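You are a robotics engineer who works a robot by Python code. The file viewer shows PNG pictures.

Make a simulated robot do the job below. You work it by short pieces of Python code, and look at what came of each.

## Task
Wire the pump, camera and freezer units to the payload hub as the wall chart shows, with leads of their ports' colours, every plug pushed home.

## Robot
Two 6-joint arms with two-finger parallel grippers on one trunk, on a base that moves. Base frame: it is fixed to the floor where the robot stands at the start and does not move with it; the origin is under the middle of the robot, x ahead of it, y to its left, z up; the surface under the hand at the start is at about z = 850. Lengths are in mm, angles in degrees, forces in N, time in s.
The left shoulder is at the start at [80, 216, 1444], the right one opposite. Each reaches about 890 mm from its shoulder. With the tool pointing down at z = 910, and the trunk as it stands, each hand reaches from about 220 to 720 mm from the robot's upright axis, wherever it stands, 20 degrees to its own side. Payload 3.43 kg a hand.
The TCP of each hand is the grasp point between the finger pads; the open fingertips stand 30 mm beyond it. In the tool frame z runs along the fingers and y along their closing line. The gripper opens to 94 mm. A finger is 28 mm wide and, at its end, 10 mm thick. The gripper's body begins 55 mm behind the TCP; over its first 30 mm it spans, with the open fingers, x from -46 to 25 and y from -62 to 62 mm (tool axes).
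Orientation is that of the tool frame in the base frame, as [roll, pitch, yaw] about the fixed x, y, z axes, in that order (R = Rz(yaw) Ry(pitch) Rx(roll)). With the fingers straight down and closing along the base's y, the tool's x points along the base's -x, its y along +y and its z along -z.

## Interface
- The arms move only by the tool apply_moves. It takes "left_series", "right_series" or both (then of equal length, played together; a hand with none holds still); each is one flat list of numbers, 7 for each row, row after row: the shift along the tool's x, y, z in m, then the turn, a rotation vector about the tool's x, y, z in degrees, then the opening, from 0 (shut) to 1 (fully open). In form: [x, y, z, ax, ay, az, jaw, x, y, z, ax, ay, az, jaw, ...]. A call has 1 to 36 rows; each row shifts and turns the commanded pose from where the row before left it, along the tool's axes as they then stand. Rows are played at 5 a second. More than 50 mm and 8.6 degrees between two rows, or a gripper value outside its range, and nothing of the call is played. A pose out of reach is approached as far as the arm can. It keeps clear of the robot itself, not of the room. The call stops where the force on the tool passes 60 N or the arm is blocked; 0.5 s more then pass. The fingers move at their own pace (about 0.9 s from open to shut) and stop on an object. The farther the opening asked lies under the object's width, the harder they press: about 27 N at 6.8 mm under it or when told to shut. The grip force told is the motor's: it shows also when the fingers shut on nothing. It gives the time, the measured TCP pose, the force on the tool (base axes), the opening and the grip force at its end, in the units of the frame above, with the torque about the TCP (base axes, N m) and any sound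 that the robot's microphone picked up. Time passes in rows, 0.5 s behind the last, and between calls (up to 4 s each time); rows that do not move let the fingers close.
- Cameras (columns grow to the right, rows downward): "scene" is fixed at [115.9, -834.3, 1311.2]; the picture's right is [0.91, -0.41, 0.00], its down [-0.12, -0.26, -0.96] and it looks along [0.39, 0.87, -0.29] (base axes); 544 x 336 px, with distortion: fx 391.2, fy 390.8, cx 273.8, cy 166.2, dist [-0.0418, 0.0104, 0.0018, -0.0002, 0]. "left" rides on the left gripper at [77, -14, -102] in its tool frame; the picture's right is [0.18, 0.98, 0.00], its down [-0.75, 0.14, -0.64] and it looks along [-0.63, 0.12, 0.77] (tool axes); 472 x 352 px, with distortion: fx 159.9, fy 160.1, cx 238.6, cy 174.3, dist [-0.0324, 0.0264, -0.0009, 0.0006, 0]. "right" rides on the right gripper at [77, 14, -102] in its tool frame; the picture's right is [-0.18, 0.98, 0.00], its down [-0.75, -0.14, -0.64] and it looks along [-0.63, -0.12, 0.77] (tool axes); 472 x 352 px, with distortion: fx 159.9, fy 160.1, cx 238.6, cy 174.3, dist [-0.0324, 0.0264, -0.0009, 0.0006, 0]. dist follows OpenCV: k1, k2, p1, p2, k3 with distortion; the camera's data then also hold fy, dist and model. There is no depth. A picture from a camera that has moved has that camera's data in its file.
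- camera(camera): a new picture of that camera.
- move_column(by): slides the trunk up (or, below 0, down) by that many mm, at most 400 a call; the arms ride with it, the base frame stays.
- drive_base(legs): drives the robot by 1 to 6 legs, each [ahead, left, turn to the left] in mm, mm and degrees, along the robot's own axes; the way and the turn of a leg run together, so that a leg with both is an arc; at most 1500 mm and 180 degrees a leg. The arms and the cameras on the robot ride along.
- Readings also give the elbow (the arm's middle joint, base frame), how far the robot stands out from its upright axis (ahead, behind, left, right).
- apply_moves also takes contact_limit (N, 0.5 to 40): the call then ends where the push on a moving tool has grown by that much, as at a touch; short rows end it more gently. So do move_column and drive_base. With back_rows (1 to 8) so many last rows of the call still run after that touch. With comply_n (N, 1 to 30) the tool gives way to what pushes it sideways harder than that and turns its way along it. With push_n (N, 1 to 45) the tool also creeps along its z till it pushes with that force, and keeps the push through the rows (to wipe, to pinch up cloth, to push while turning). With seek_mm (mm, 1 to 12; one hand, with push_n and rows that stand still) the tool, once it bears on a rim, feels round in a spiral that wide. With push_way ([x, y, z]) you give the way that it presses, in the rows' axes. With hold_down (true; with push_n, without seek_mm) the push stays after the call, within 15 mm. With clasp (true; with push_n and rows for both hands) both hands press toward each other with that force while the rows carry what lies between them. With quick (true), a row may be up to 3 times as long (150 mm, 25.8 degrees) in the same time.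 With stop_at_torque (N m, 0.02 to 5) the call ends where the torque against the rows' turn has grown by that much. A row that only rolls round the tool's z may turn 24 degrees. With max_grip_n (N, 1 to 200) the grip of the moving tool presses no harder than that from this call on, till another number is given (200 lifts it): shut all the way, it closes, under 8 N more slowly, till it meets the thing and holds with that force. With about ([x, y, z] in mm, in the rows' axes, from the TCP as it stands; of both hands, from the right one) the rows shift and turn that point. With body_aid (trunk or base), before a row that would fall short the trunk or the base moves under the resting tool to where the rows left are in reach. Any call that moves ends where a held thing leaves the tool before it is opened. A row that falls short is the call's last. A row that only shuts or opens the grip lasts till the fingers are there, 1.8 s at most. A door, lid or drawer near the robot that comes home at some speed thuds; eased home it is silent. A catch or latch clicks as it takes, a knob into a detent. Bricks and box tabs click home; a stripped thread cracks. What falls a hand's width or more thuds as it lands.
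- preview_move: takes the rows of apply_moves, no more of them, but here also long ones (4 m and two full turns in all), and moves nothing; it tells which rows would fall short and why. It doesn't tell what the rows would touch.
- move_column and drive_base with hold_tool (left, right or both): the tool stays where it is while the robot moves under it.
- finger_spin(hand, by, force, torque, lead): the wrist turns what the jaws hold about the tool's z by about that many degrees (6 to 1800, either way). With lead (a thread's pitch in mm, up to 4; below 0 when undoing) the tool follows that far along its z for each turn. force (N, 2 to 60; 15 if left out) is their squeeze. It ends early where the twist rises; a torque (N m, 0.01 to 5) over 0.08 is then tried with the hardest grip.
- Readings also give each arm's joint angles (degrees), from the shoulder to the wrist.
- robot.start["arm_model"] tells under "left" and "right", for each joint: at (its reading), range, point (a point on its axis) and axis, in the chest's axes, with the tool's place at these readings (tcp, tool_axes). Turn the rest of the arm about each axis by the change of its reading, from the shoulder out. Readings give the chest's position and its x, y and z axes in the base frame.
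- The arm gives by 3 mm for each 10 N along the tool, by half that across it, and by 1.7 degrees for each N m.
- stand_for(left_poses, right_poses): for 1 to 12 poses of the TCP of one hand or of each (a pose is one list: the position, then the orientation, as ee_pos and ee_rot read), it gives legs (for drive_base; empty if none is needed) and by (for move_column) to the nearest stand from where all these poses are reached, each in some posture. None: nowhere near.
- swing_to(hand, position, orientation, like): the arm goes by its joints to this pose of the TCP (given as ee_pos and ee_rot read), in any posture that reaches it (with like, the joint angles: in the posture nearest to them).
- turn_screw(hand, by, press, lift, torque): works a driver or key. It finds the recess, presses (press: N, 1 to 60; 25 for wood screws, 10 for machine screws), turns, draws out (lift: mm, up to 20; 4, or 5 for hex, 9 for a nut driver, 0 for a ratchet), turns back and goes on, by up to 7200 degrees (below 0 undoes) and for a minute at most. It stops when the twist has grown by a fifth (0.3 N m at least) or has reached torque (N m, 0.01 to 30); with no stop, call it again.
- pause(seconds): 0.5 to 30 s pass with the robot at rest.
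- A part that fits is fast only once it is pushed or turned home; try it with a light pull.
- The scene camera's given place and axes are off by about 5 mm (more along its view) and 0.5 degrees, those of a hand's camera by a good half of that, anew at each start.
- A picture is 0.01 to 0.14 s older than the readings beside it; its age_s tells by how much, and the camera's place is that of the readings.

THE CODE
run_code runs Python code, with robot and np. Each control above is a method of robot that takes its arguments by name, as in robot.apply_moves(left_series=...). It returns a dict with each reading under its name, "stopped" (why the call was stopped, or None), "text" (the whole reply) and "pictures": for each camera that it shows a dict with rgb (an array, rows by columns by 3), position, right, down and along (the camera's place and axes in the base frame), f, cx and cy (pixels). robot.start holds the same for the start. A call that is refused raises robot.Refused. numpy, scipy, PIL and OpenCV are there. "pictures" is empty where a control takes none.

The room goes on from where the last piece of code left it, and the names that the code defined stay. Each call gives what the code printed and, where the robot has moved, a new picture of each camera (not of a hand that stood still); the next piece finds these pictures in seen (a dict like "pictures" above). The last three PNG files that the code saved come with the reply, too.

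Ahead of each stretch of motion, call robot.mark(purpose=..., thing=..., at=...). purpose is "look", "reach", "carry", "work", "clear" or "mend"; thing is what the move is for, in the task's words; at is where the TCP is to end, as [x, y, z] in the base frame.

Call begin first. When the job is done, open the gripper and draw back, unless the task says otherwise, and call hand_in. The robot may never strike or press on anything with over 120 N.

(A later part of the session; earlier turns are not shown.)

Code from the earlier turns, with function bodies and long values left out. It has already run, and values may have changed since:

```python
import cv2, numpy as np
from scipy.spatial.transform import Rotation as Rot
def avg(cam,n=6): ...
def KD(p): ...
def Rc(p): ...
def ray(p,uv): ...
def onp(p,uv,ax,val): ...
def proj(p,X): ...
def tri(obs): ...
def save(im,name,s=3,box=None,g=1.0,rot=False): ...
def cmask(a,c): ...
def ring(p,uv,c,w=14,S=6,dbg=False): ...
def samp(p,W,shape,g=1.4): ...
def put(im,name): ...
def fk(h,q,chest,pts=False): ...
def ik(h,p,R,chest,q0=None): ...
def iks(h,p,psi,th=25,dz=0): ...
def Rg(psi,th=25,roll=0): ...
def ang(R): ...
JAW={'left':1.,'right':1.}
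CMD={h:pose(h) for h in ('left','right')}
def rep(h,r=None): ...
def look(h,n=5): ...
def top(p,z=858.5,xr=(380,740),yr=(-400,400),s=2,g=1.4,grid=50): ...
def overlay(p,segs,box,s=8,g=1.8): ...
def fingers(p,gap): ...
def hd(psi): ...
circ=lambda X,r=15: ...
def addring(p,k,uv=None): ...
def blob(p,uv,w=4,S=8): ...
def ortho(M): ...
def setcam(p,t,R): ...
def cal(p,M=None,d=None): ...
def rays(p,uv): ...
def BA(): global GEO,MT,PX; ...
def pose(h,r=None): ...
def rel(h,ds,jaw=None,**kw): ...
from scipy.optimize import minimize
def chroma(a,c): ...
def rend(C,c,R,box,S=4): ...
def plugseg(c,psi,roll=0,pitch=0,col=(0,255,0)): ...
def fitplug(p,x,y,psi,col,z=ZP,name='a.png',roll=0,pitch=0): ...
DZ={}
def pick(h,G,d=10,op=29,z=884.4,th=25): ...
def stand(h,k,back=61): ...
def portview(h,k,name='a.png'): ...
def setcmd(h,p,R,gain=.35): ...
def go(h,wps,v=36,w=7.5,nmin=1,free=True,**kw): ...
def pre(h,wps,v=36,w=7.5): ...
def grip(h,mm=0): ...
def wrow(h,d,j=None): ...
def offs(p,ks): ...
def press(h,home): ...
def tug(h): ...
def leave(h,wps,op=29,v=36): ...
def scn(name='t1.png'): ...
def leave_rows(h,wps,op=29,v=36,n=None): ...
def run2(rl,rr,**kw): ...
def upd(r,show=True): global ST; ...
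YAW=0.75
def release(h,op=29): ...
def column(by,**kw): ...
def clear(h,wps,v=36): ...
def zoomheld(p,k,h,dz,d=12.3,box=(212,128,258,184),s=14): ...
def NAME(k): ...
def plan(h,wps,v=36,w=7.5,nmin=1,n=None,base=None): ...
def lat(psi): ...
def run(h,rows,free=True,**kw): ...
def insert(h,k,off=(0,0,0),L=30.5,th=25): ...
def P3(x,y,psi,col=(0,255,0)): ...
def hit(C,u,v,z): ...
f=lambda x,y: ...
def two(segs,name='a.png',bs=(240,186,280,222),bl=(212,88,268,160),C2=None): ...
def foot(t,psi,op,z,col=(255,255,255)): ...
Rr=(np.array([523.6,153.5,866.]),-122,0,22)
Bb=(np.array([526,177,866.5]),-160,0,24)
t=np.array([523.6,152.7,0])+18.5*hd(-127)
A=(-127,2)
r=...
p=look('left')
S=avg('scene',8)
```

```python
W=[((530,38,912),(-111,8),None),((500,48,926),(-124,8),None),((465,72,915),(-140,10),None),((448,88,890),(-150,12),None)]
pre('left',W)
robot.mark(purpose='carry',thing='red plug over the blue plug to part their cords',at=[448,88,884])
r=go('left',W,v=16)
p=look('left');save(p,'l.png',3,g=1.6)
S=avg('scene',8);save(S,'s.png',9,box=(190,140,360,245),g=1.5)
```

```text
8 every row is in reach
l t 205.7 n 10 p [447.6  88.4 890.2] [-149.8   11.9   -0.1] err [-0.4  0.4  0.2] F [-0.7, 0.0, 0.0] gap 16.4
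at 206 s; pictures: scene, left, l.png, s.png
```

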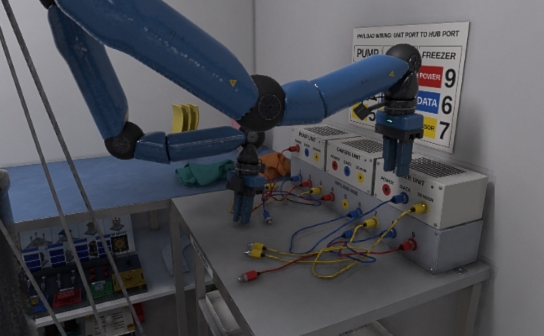

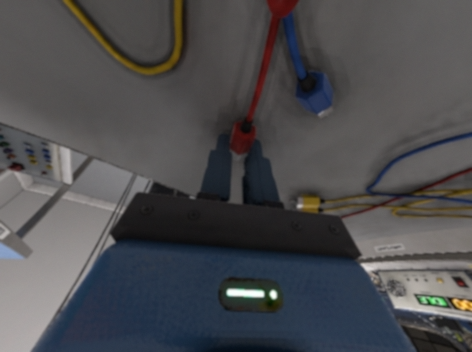

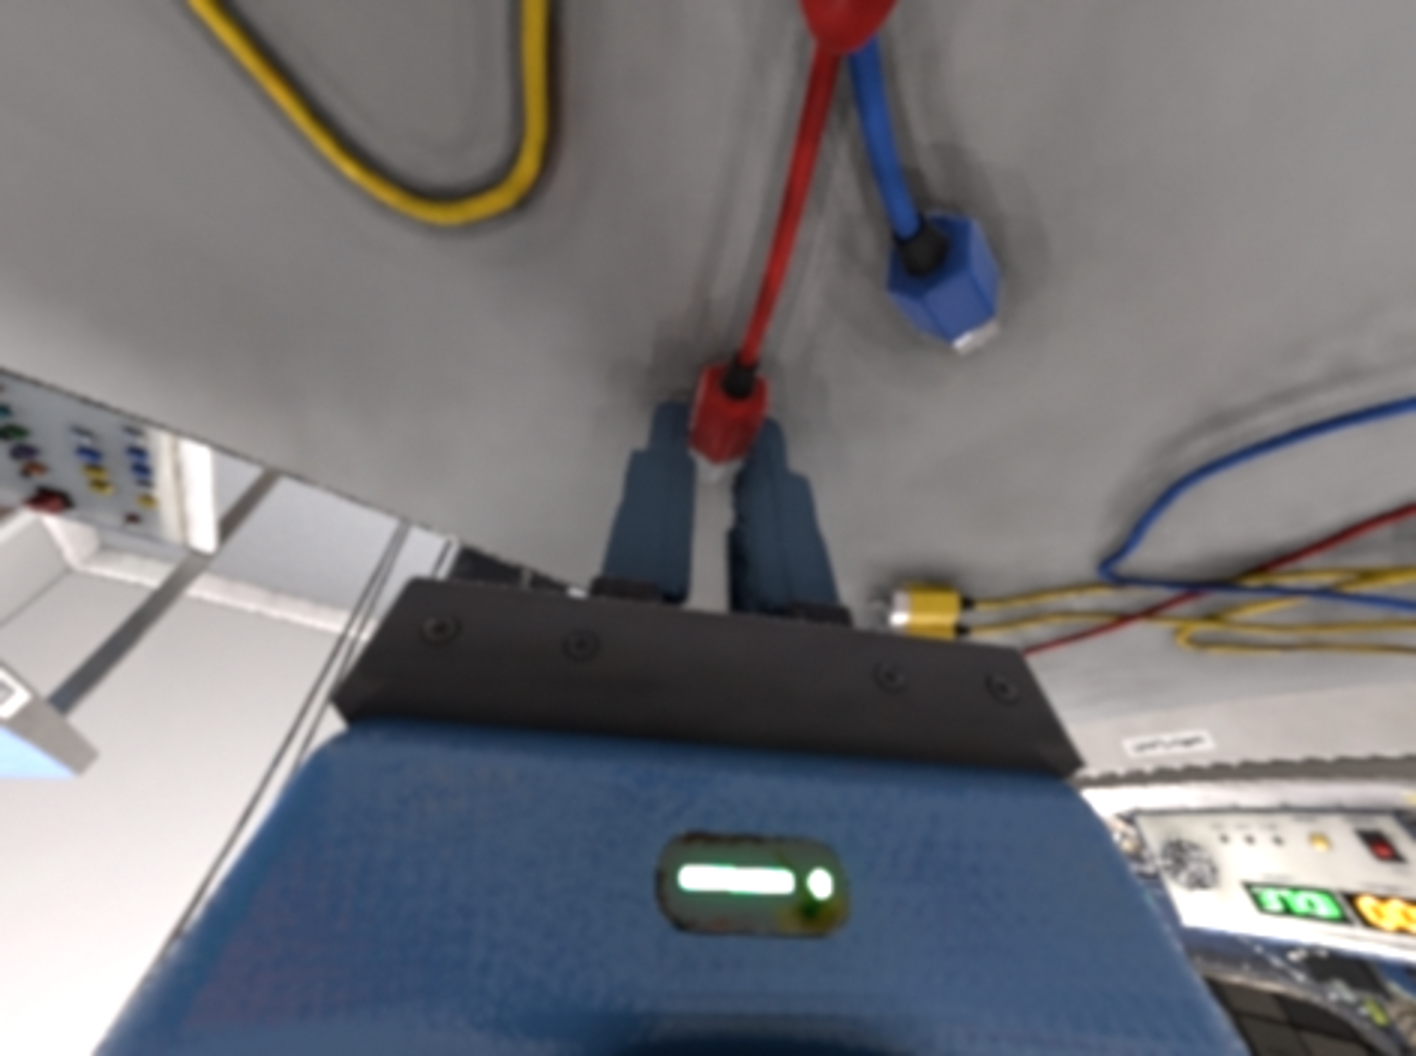

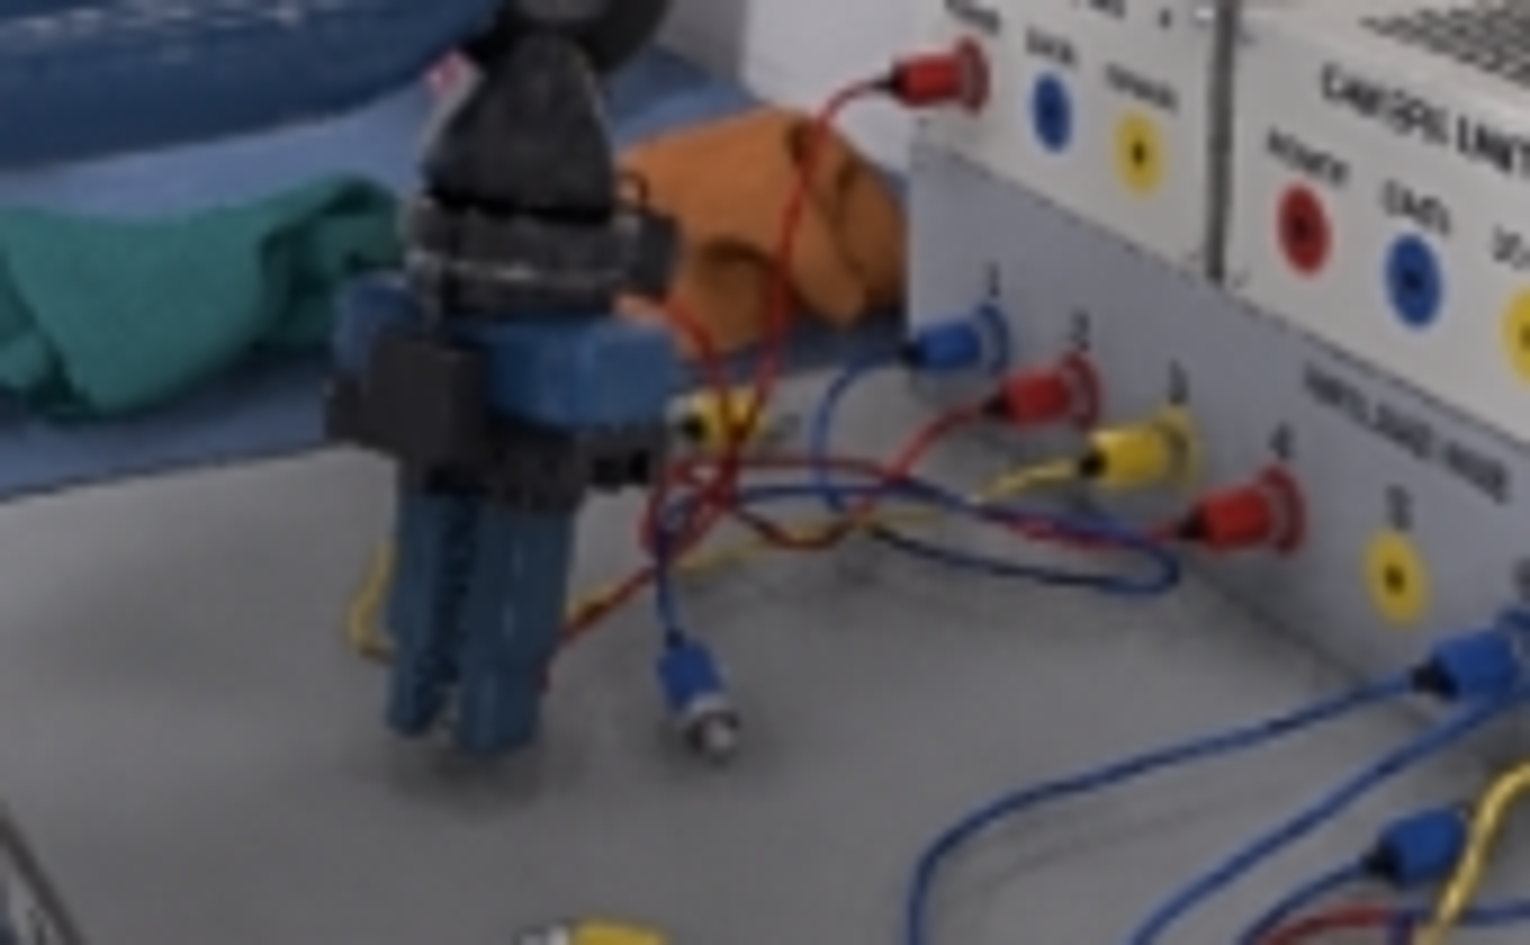

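```python
def fit2(views,v0,col,fixz=True):
    """views: list of calibrated pictures; v=(x,y,z,psi,pitch,roll)"""
    v0=np.array(v0,float);mk=lambda v:(v[:3],Rot.from_euler('ZYX',[v[3],v[4],v[5]],degrees=True).as_matrix())
    for it in range(3):
        T=[]
        for C in views:
            c,R=mk(v0);ch=chroma(C['rgb'],col)
            uv=proj(C,np.array([(a,b,d) for a in(-30,24) for b in(-14,14) for d in(-14,14)])@R.T+c)
            box=np.r_[np.maximum(uv.min(0)-4,0),np.minimum(uv.max(0)+5,ch.shape[::-1])].astype(int)
            m=rend(C,c,R,box);k=max(11-3*it,5);roi=cv2.dilate((m>.3).astype(np.uint8),cv2.getStructuringElement(2,(k,k)))>0
            I=ch[box[1]:box[3],box[0]:box[2]];hi=np.percentile(I[roi],80);lo=np.percentile(I[roi],15);T.append((C,box,roi,np.clip((I-lo)/(hi-lo),0,1)))
        def f(v):
            e=sum(float((((rend(C,*mk(v),box)-I)**2)[roi]).mean()) for C,box,roi,I in T)
            if fixz:
                a=np.radians(v[4]);zz=850+max(30*np.sin(a)+4.2*np.cos(a),18.5*np.sin(a)+8.7*np.cos(a));e+=.004*(v[2]-zz)**2
            return e
        r=minimize(f,v0,method='Nelder-Mead',options=dict(initial_simplex=v0+np.r_[[np.zeros(6)],np.diag([2,2,2,6,6,15.])],xatol=.1,fatol=1e-5,maxfev=700));v0=r.x
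    print('fit',v0.round(1),round(r.fun,4));return v0
def show2(views,v,name='a.png',extra=[]):
    ims=[]
    for C in views:
        uv=proj(C,v[None,:3])[0];d=np.linalg.norm(C['position']-v[:3]);w=int(C['f']*42/d)+2
        b=(max(int(uv[0])-w,0),max(int(uv[1])-w,0),int(uv[0])+w,int(uv[1])+w)
        ims.append(overlay(C,plugseg(v[:3],v[3],v[5],v[4])+extra,b,max(int(380/w),4),2.0))
    H=max(i.shape[0] for i in ims);put(np.hstack([np.pad(i,((0,H-i.shape[0]),(0,0),(0,0))) for i in ims]),name)
S['hand']='scene';V=[cal(S),cal(p)]
print(hit(V[0],190+692/9-.5,140+680/9-.5,864),hit(V[1],945/3-.5,290/3-.5,864))
vb=fit2(V,[512,88,864,-108,18,10],'b');show2(V,vb)
```

```text
[518.9  85.6 864. ] [517.6  80.2 864. ]
fit [517.7  82.  864.1 -98.2  21.9  24.1] 0.1063
at 206 s; pictures: a.png
```

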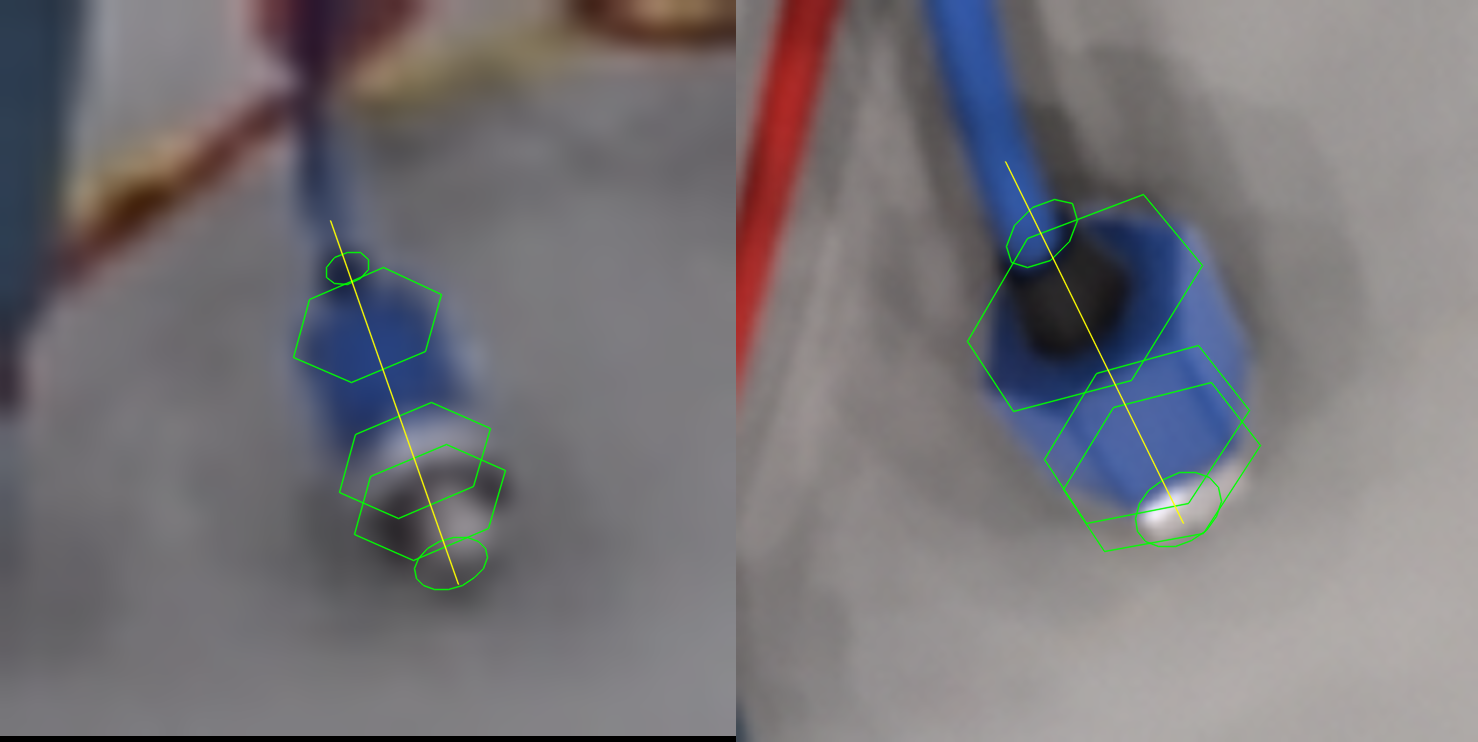

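```python
robot.mark(purpose='carry',thing='red plug laid on the table',at=[446,90,883])
go('left',[((446,90,883),(-151,14),None)],v=8)
robot.mark(purpose='reach',thing='free blue plug of the hub 1 lead',at=[519,88,888])
rows=[wrow('left',(0,0,0),29)];JAW['left']=29/94.
rr,Q=plan('left',[((450,91,915),(-148,12),None),((480,93,935),(-125,8),None),((519.5,95,925),(-98,6),None)],v=30,base=CMD['left'])
run('left',np.vstack([rows,rr]))
p=look('left',8);save(p,'l.png',3,g=1.6);S=avg('scene',12);S['hand']='scene';V=[cal(S),cal(p)]
vb=fit2(V,[518,82,863,-97,16,5],'b');show2(V,vb);save(S,'s.png',9,box=(190,140,360,245),g=1.5)
```

```text
l t 206.6 n 2 p [446.1  90.3 882.7] [-151.    14.     0.3] err [ 0.1  0.3 -0.3] F [0.1, 0.0, -1.0] gap 16.4  
l t 210.0 n 11 p [519.1  95.6 923.1] [-98.    6.1  -0. ] err [-0.4  0.6 -1.9] F [0.4, 0.5, 0.1] gap 29.5  
fit [ 515.   100.3  858.3 -107.3    4.3  -42.6] 0.198
at 210 s; pictures: scene, left, l.png, a.png, s.png
```

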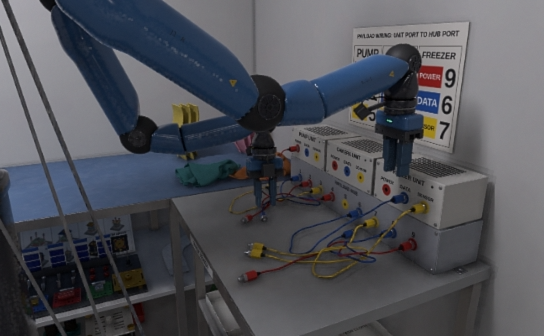

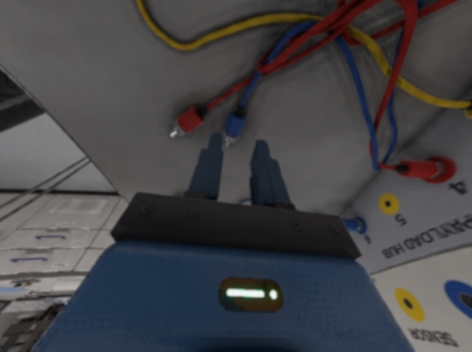

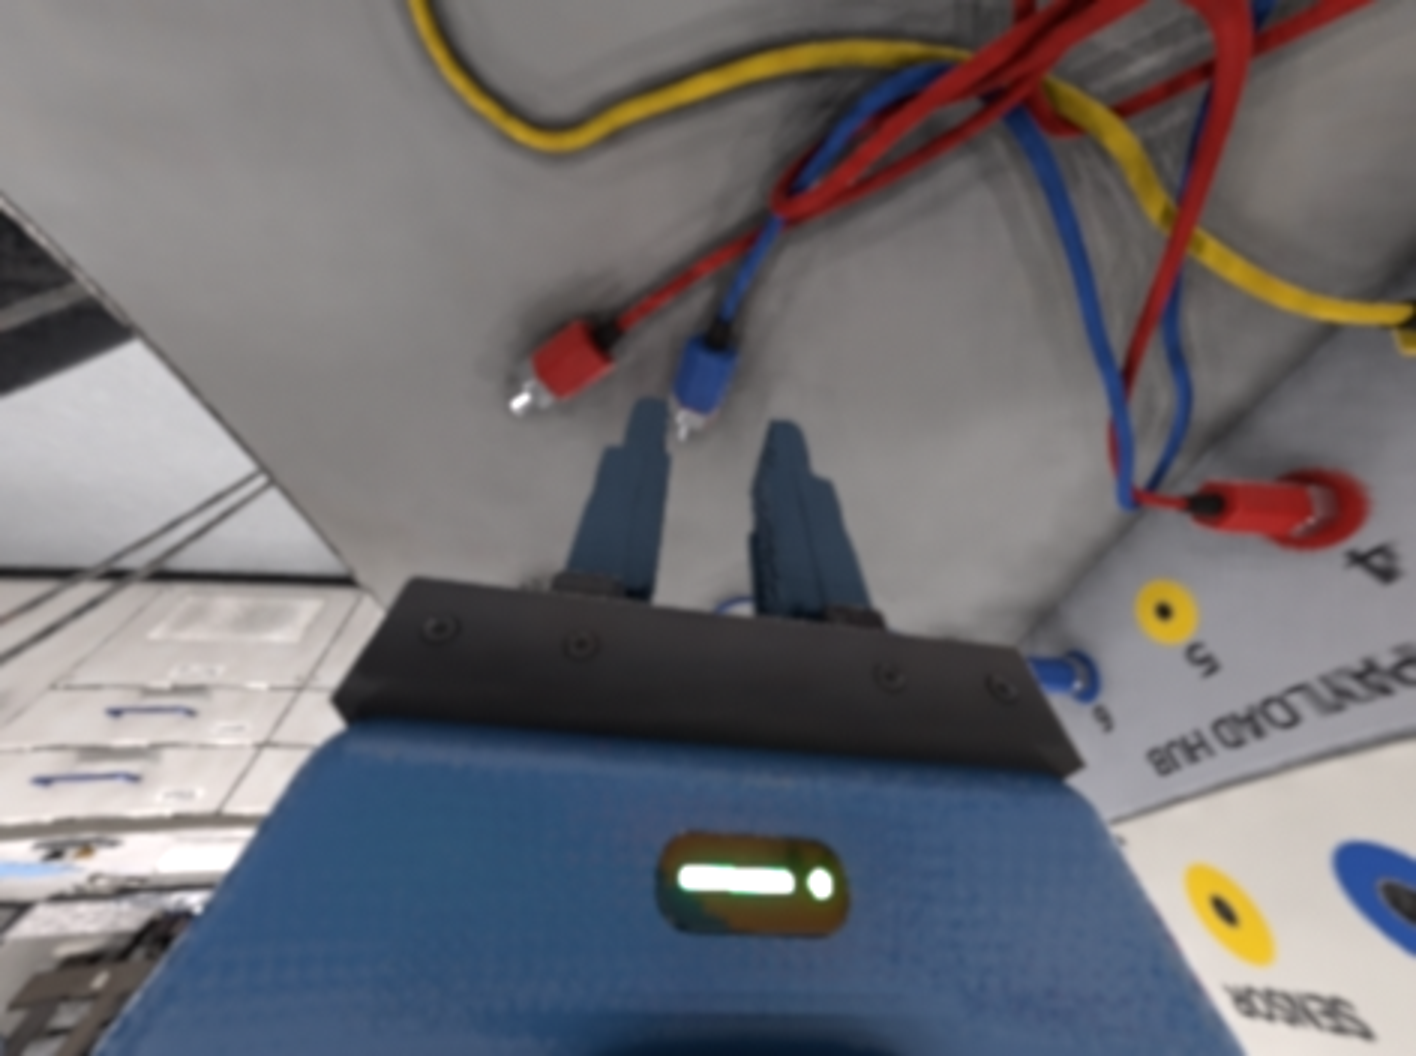

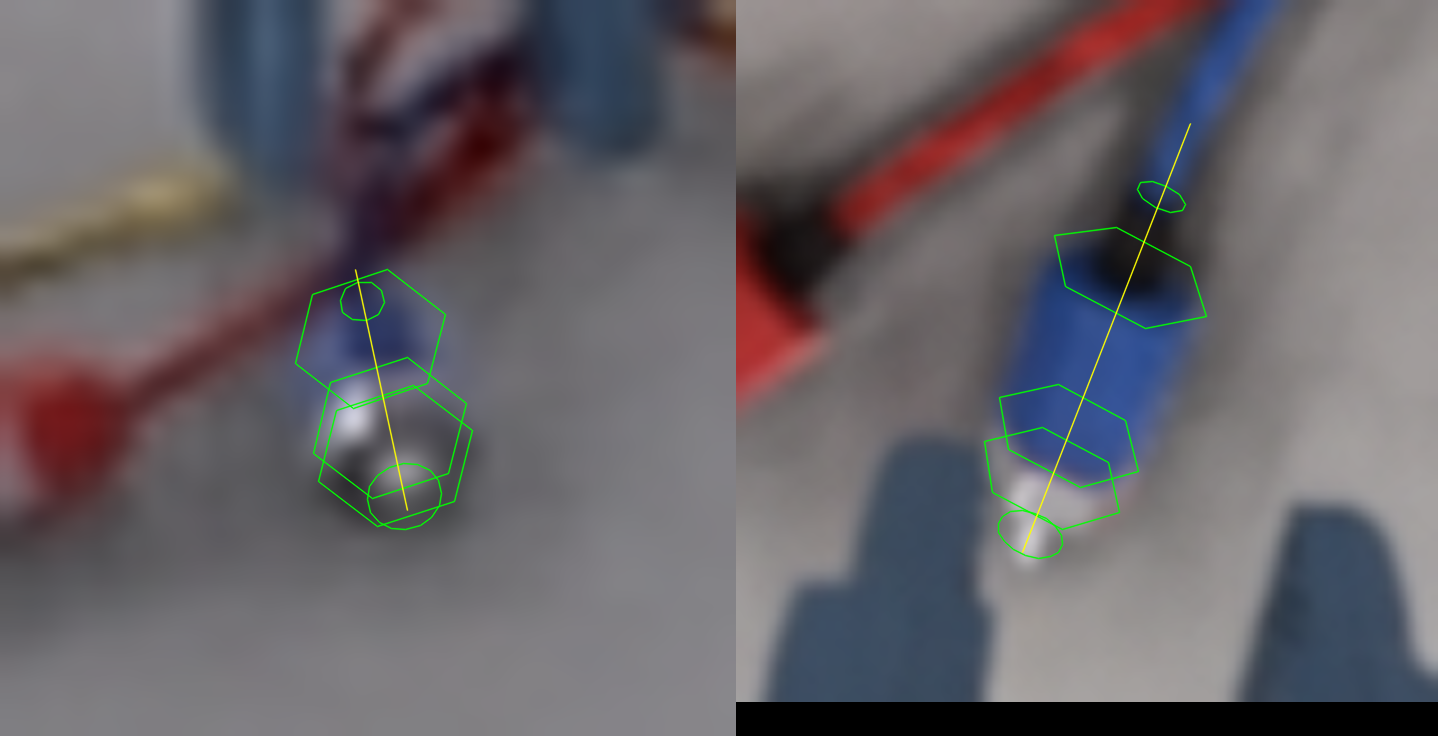

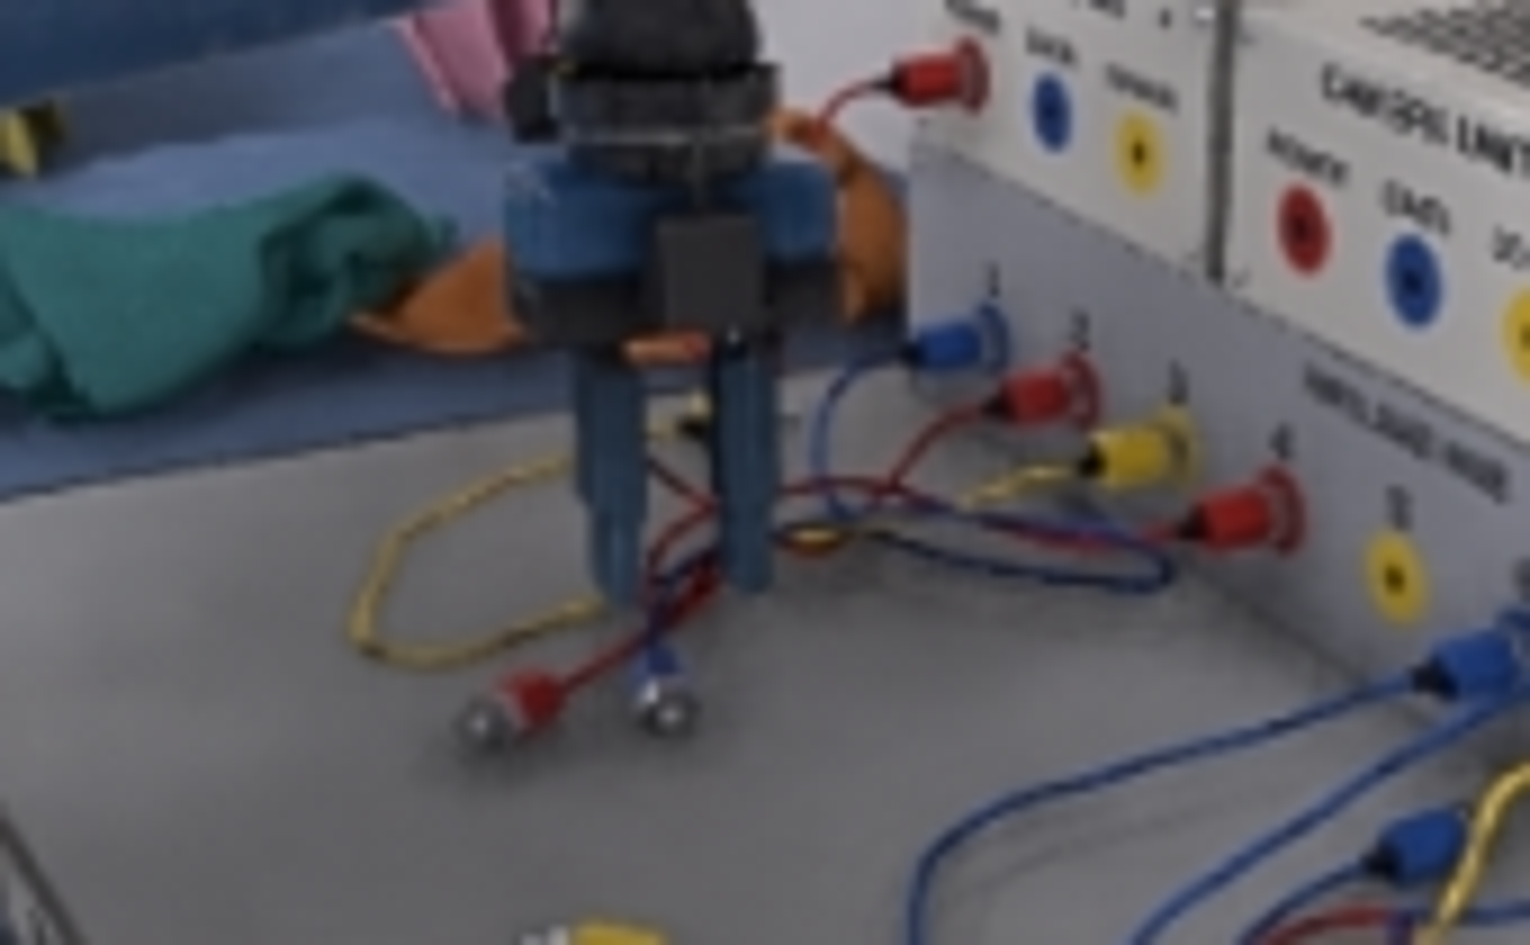

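```python
G=fitplug(p,515,99,-107,'b',name=None)
c=np.r_[G[:2],0]-6*hd(G[2])
put(overlay(cal(p),P3(*G)+foot(c+6*hd(G[2]),G[2],27,853),(170,70,290,165),10,2.0),'a.png')
```

```text
plug [ 514.9  100.7 -108.4] 0.0309
at 210 s; pictures: a.png
```

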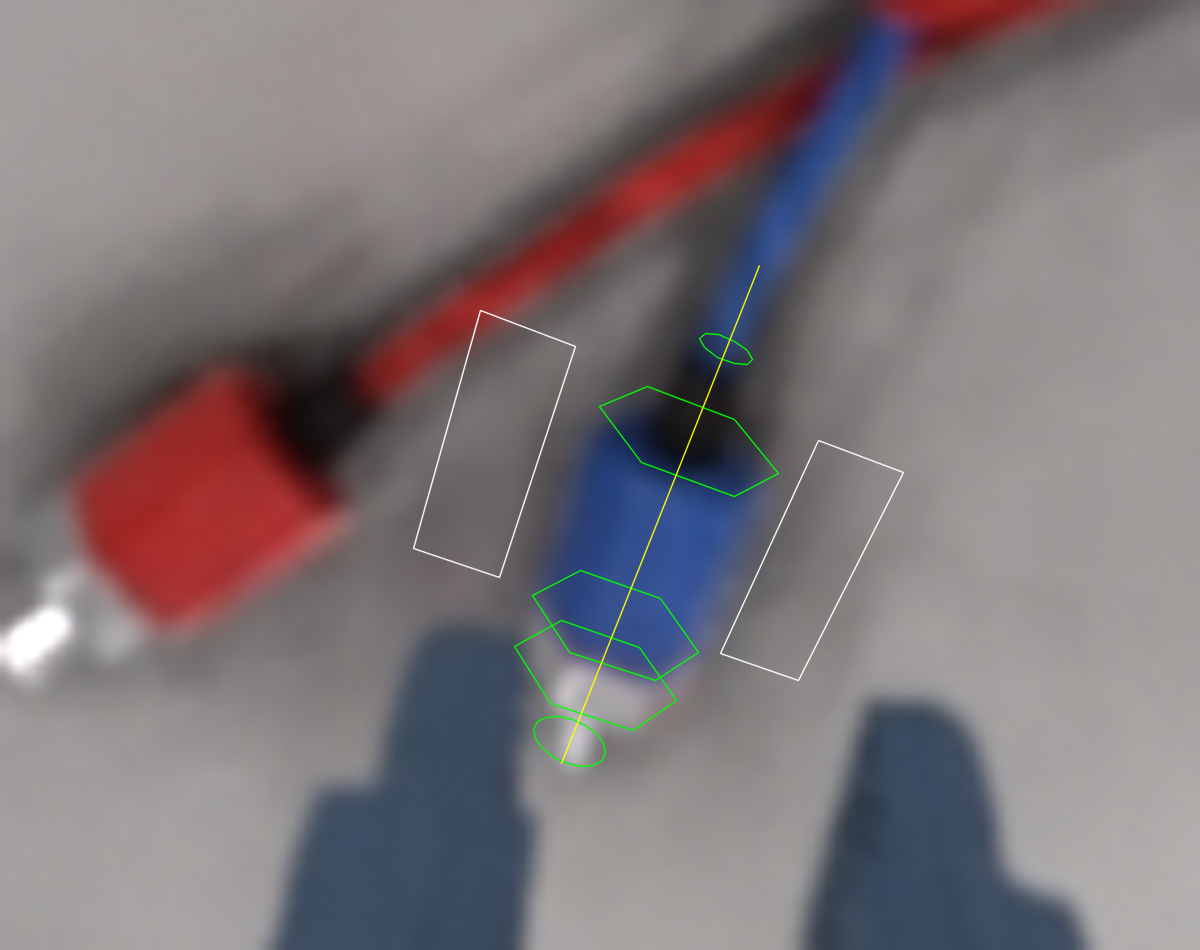

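```python
G2=G.copy();G2[:2]+=0.7*lat(G[2])[:2];G2[2]=-107.5
ok=pick('left',G2,d=4.5,op=26,z=883.8,th=12);print(ok)
p=look('left');put(zoomheld(p,'PD','left',DZ['left'],d=6.8,box=(205,115,265,175)),'a.png')
```

```text
l t 211.1 n 4 p [517.8 104.8 884.4] [-107.4   12.     0.1] err [0.9 0.  0.6] F [0.1, -0.7, -0.1] gap 26.4  
l t 211.9 n 1 p [516.7 105.2 884.1] [-107.4   12.     0.1] err [-0.5  0.4  0.1] F [0.0, 1.0, -0.4] gap 18.4  
  dz 25.7
True
at 212 s; pictures: scene, left, a.png
```

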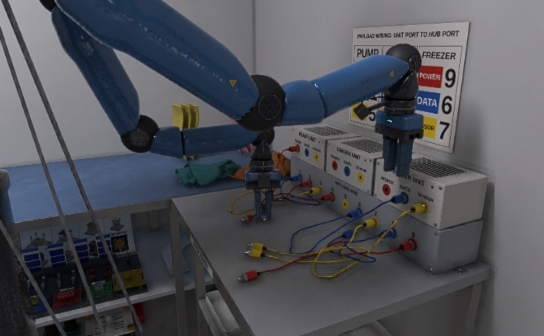

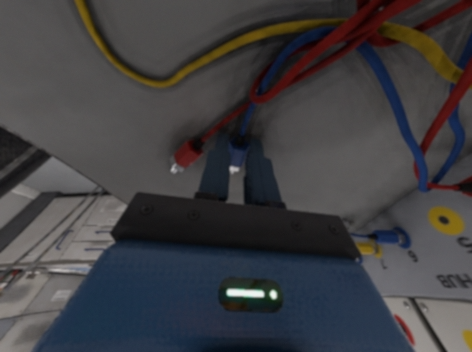

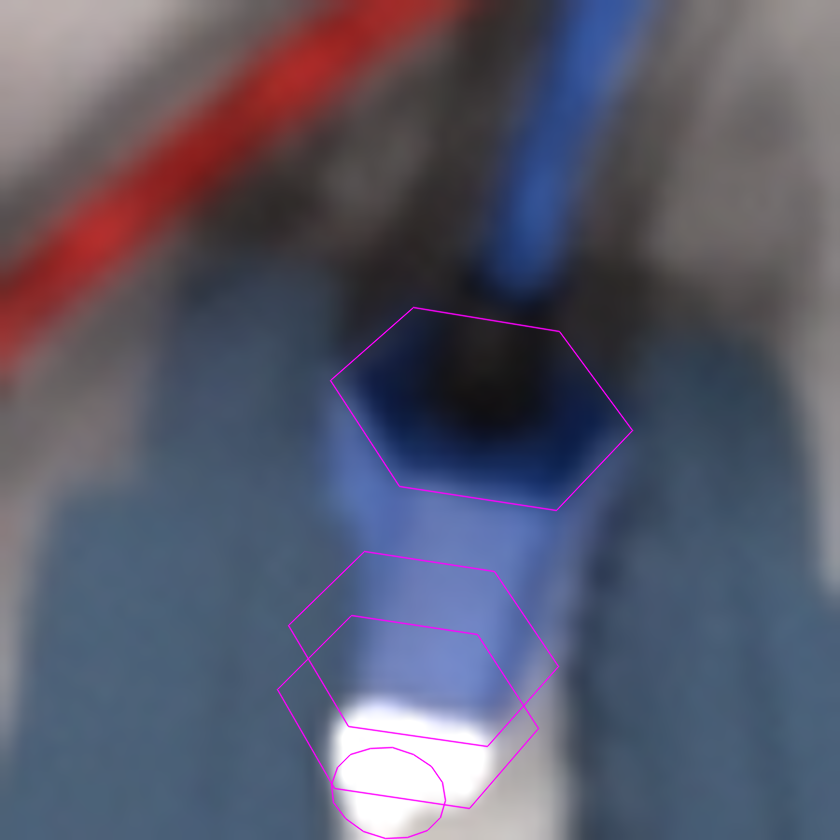

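```python
th=12;s=stand('left','PD',57)
W=[((524,104,915),(-103,th-2),None),((560,115,970),(-65,th-4),None),((610,170,1012),(-25,th-2),None),((645,222,1017),(-3,th),None),(s+[0,0,1],(YAW,th),None)]
clear('left',W);pre('left',W)
robot.mark(purpose='carry',thing='blue plug to the pump data port',at=[float(x) for x in s])
go('left',W,v=28)
p=portview('left','PD');off=offs(p,['PS']);print(off);put(zoomheld(p,'PD','left',DZ['left'],d=6.3),'b.png')
S=avg('scene',8);save(S,'s.png',9,box=(190,140,360,245),g=1.5)
```

```text
clear face 42 table 94 rows 16
16 every row is in reach
l t 215.8 n 17 p [ 668.6  229.3 1018.1] [ 0.9 12.1  0.2] err [ 1.7 -0.6  2.1] F [0.8, 0.2, 0.0] gap 18.4  
  ring PS [0.28, 0.88] 13.4
[0.  0.3 0.9]
at 216 s; pictures: scene, left, a.png, b.png, s.png
```

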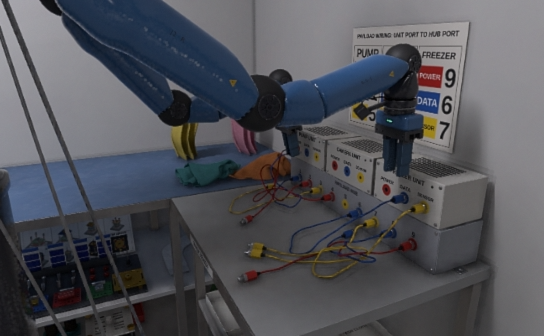

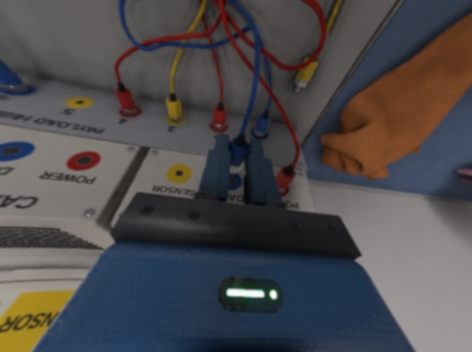

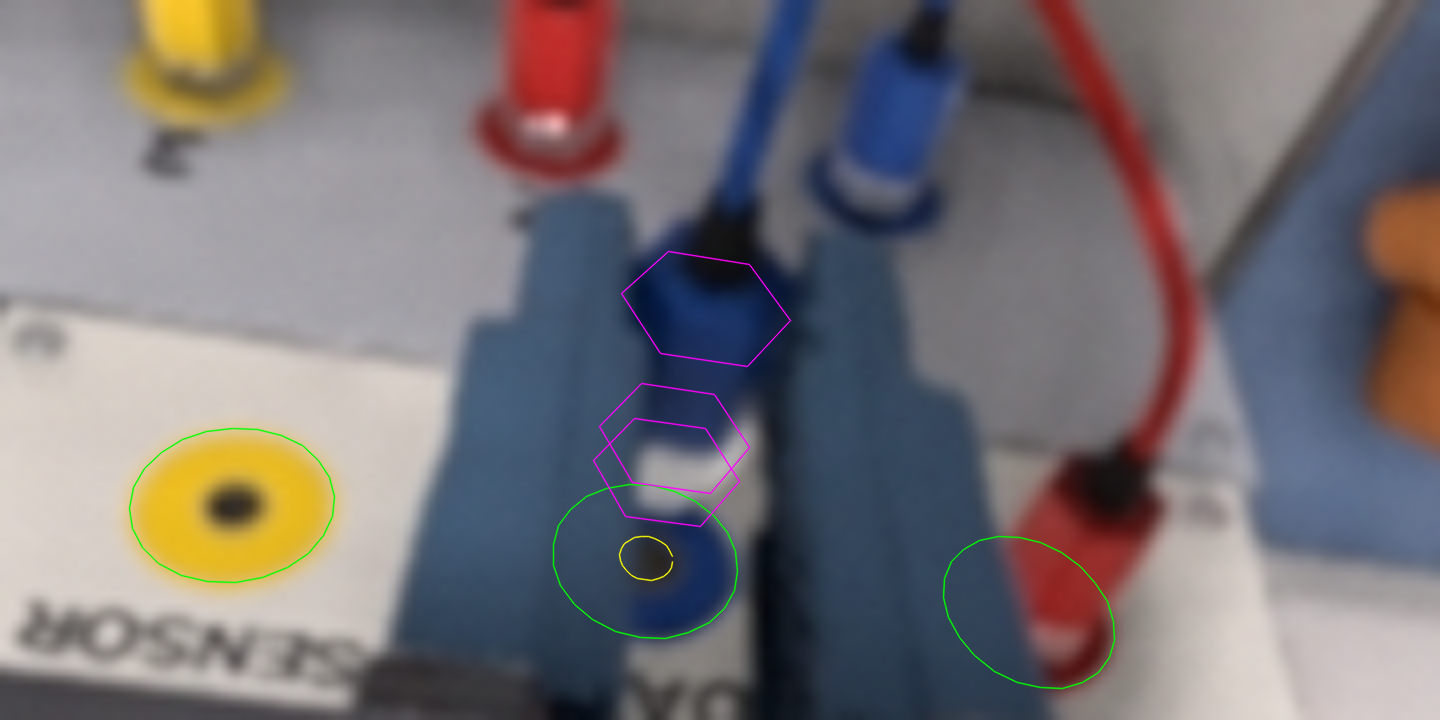

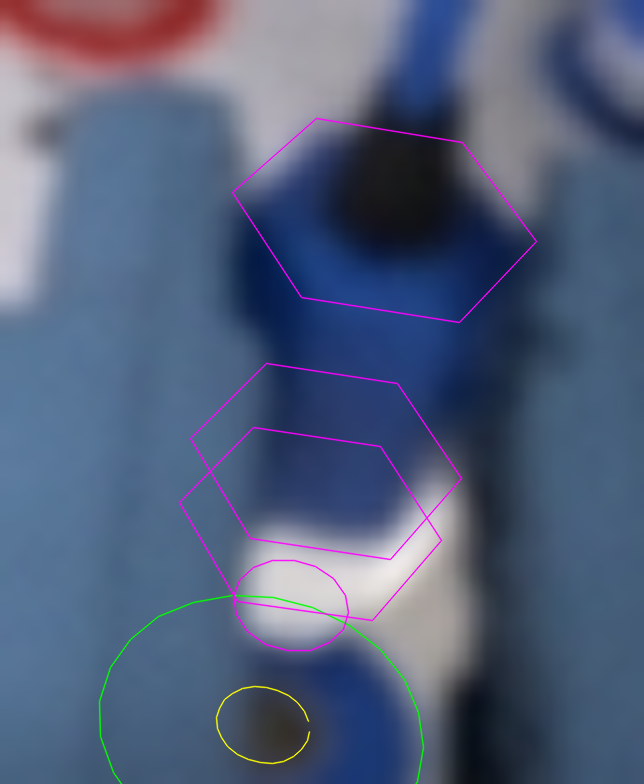

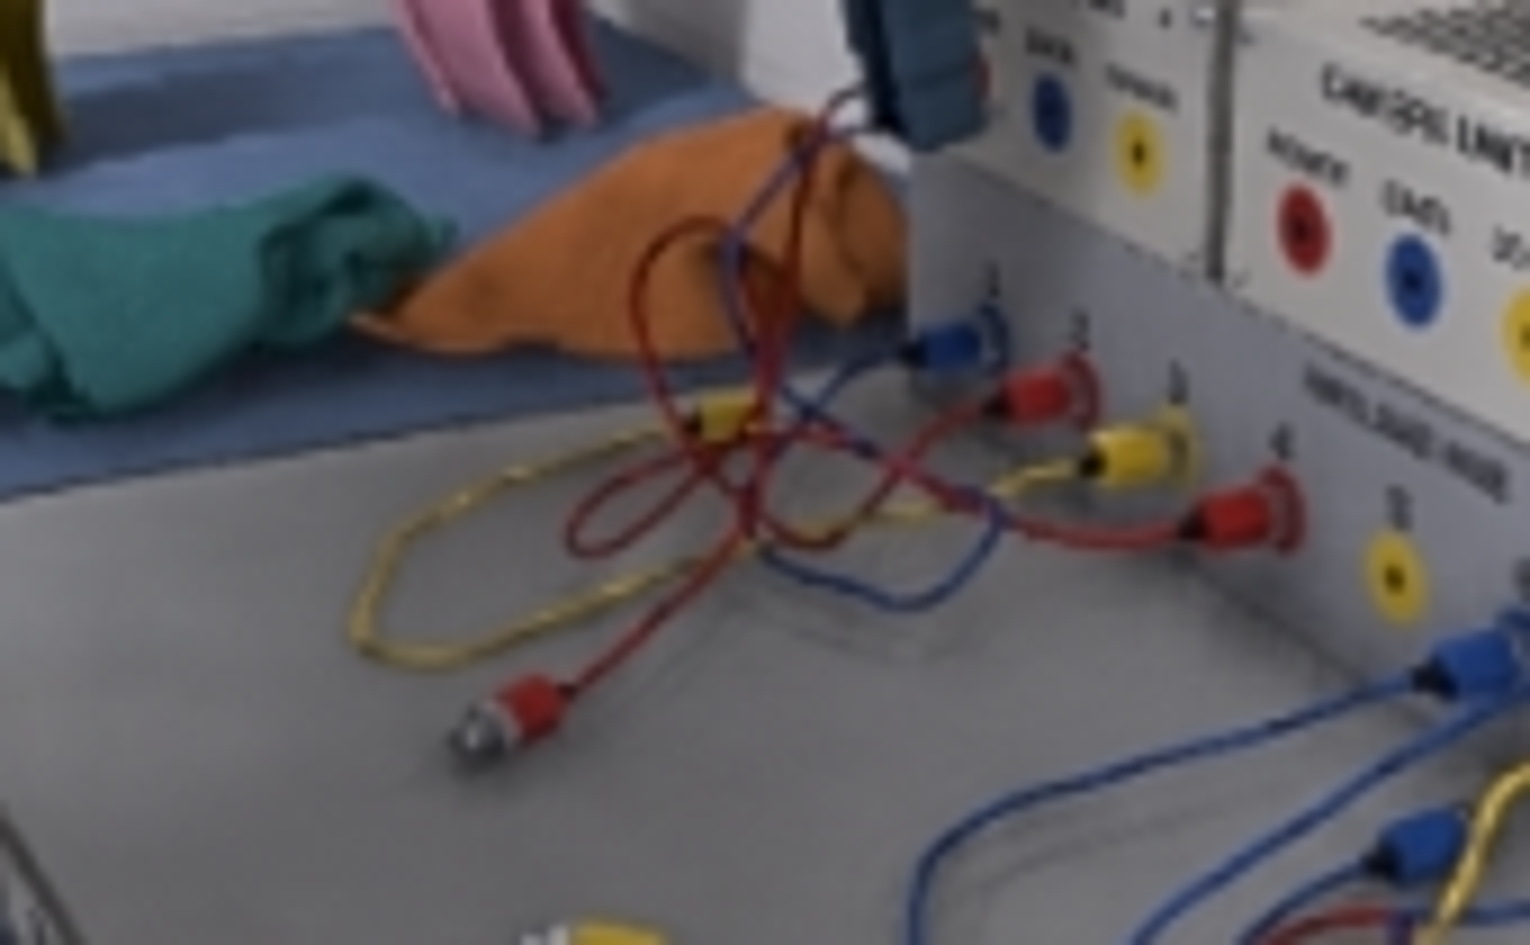

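```python
ok=insert('left','PD',off*0.6,L=25,th=12);print(ok)
S=scn();save(S,'s.png',7,box=(200,140,430,295),g=1.5)
```

```text
l t 216.7 n 3 p [ 683.7  229.5 1015.6] [ 0.8 12.   0.2] err [ 0.8 -0.7 -0.8] F [0.3, 0.0, 0.4] gap 18.4  
l t 218.2 n 6 p [ 692.3  229.7 1014.6] [ 0.8 11.7  0.2] err [-2.  -0.7 -1.8] F [-4.1, 0.6, -1.2] gap 18.4  
l t 219.9 n 7 p [ 700.   230.9 1015.4] [ 0.9 11.4  0.2] err [-5.9  0.4 -1.1] F [-12.0, 1.5, 0.4] gap 18.4 ['heard: snap'] 
  depth vs home 1.1
l t 220.7 n 4 p [ 699.4  229.9 1015.2] [ 0.8 12.4  0.3] err [ 3.9 -0.5 -1.2] F [7.7, 0.6, -0.4] gap 18.4  
  pull 7.7 moved -0.6
True
at 221 s; pictures: scene, left, t1.png, s.png
```

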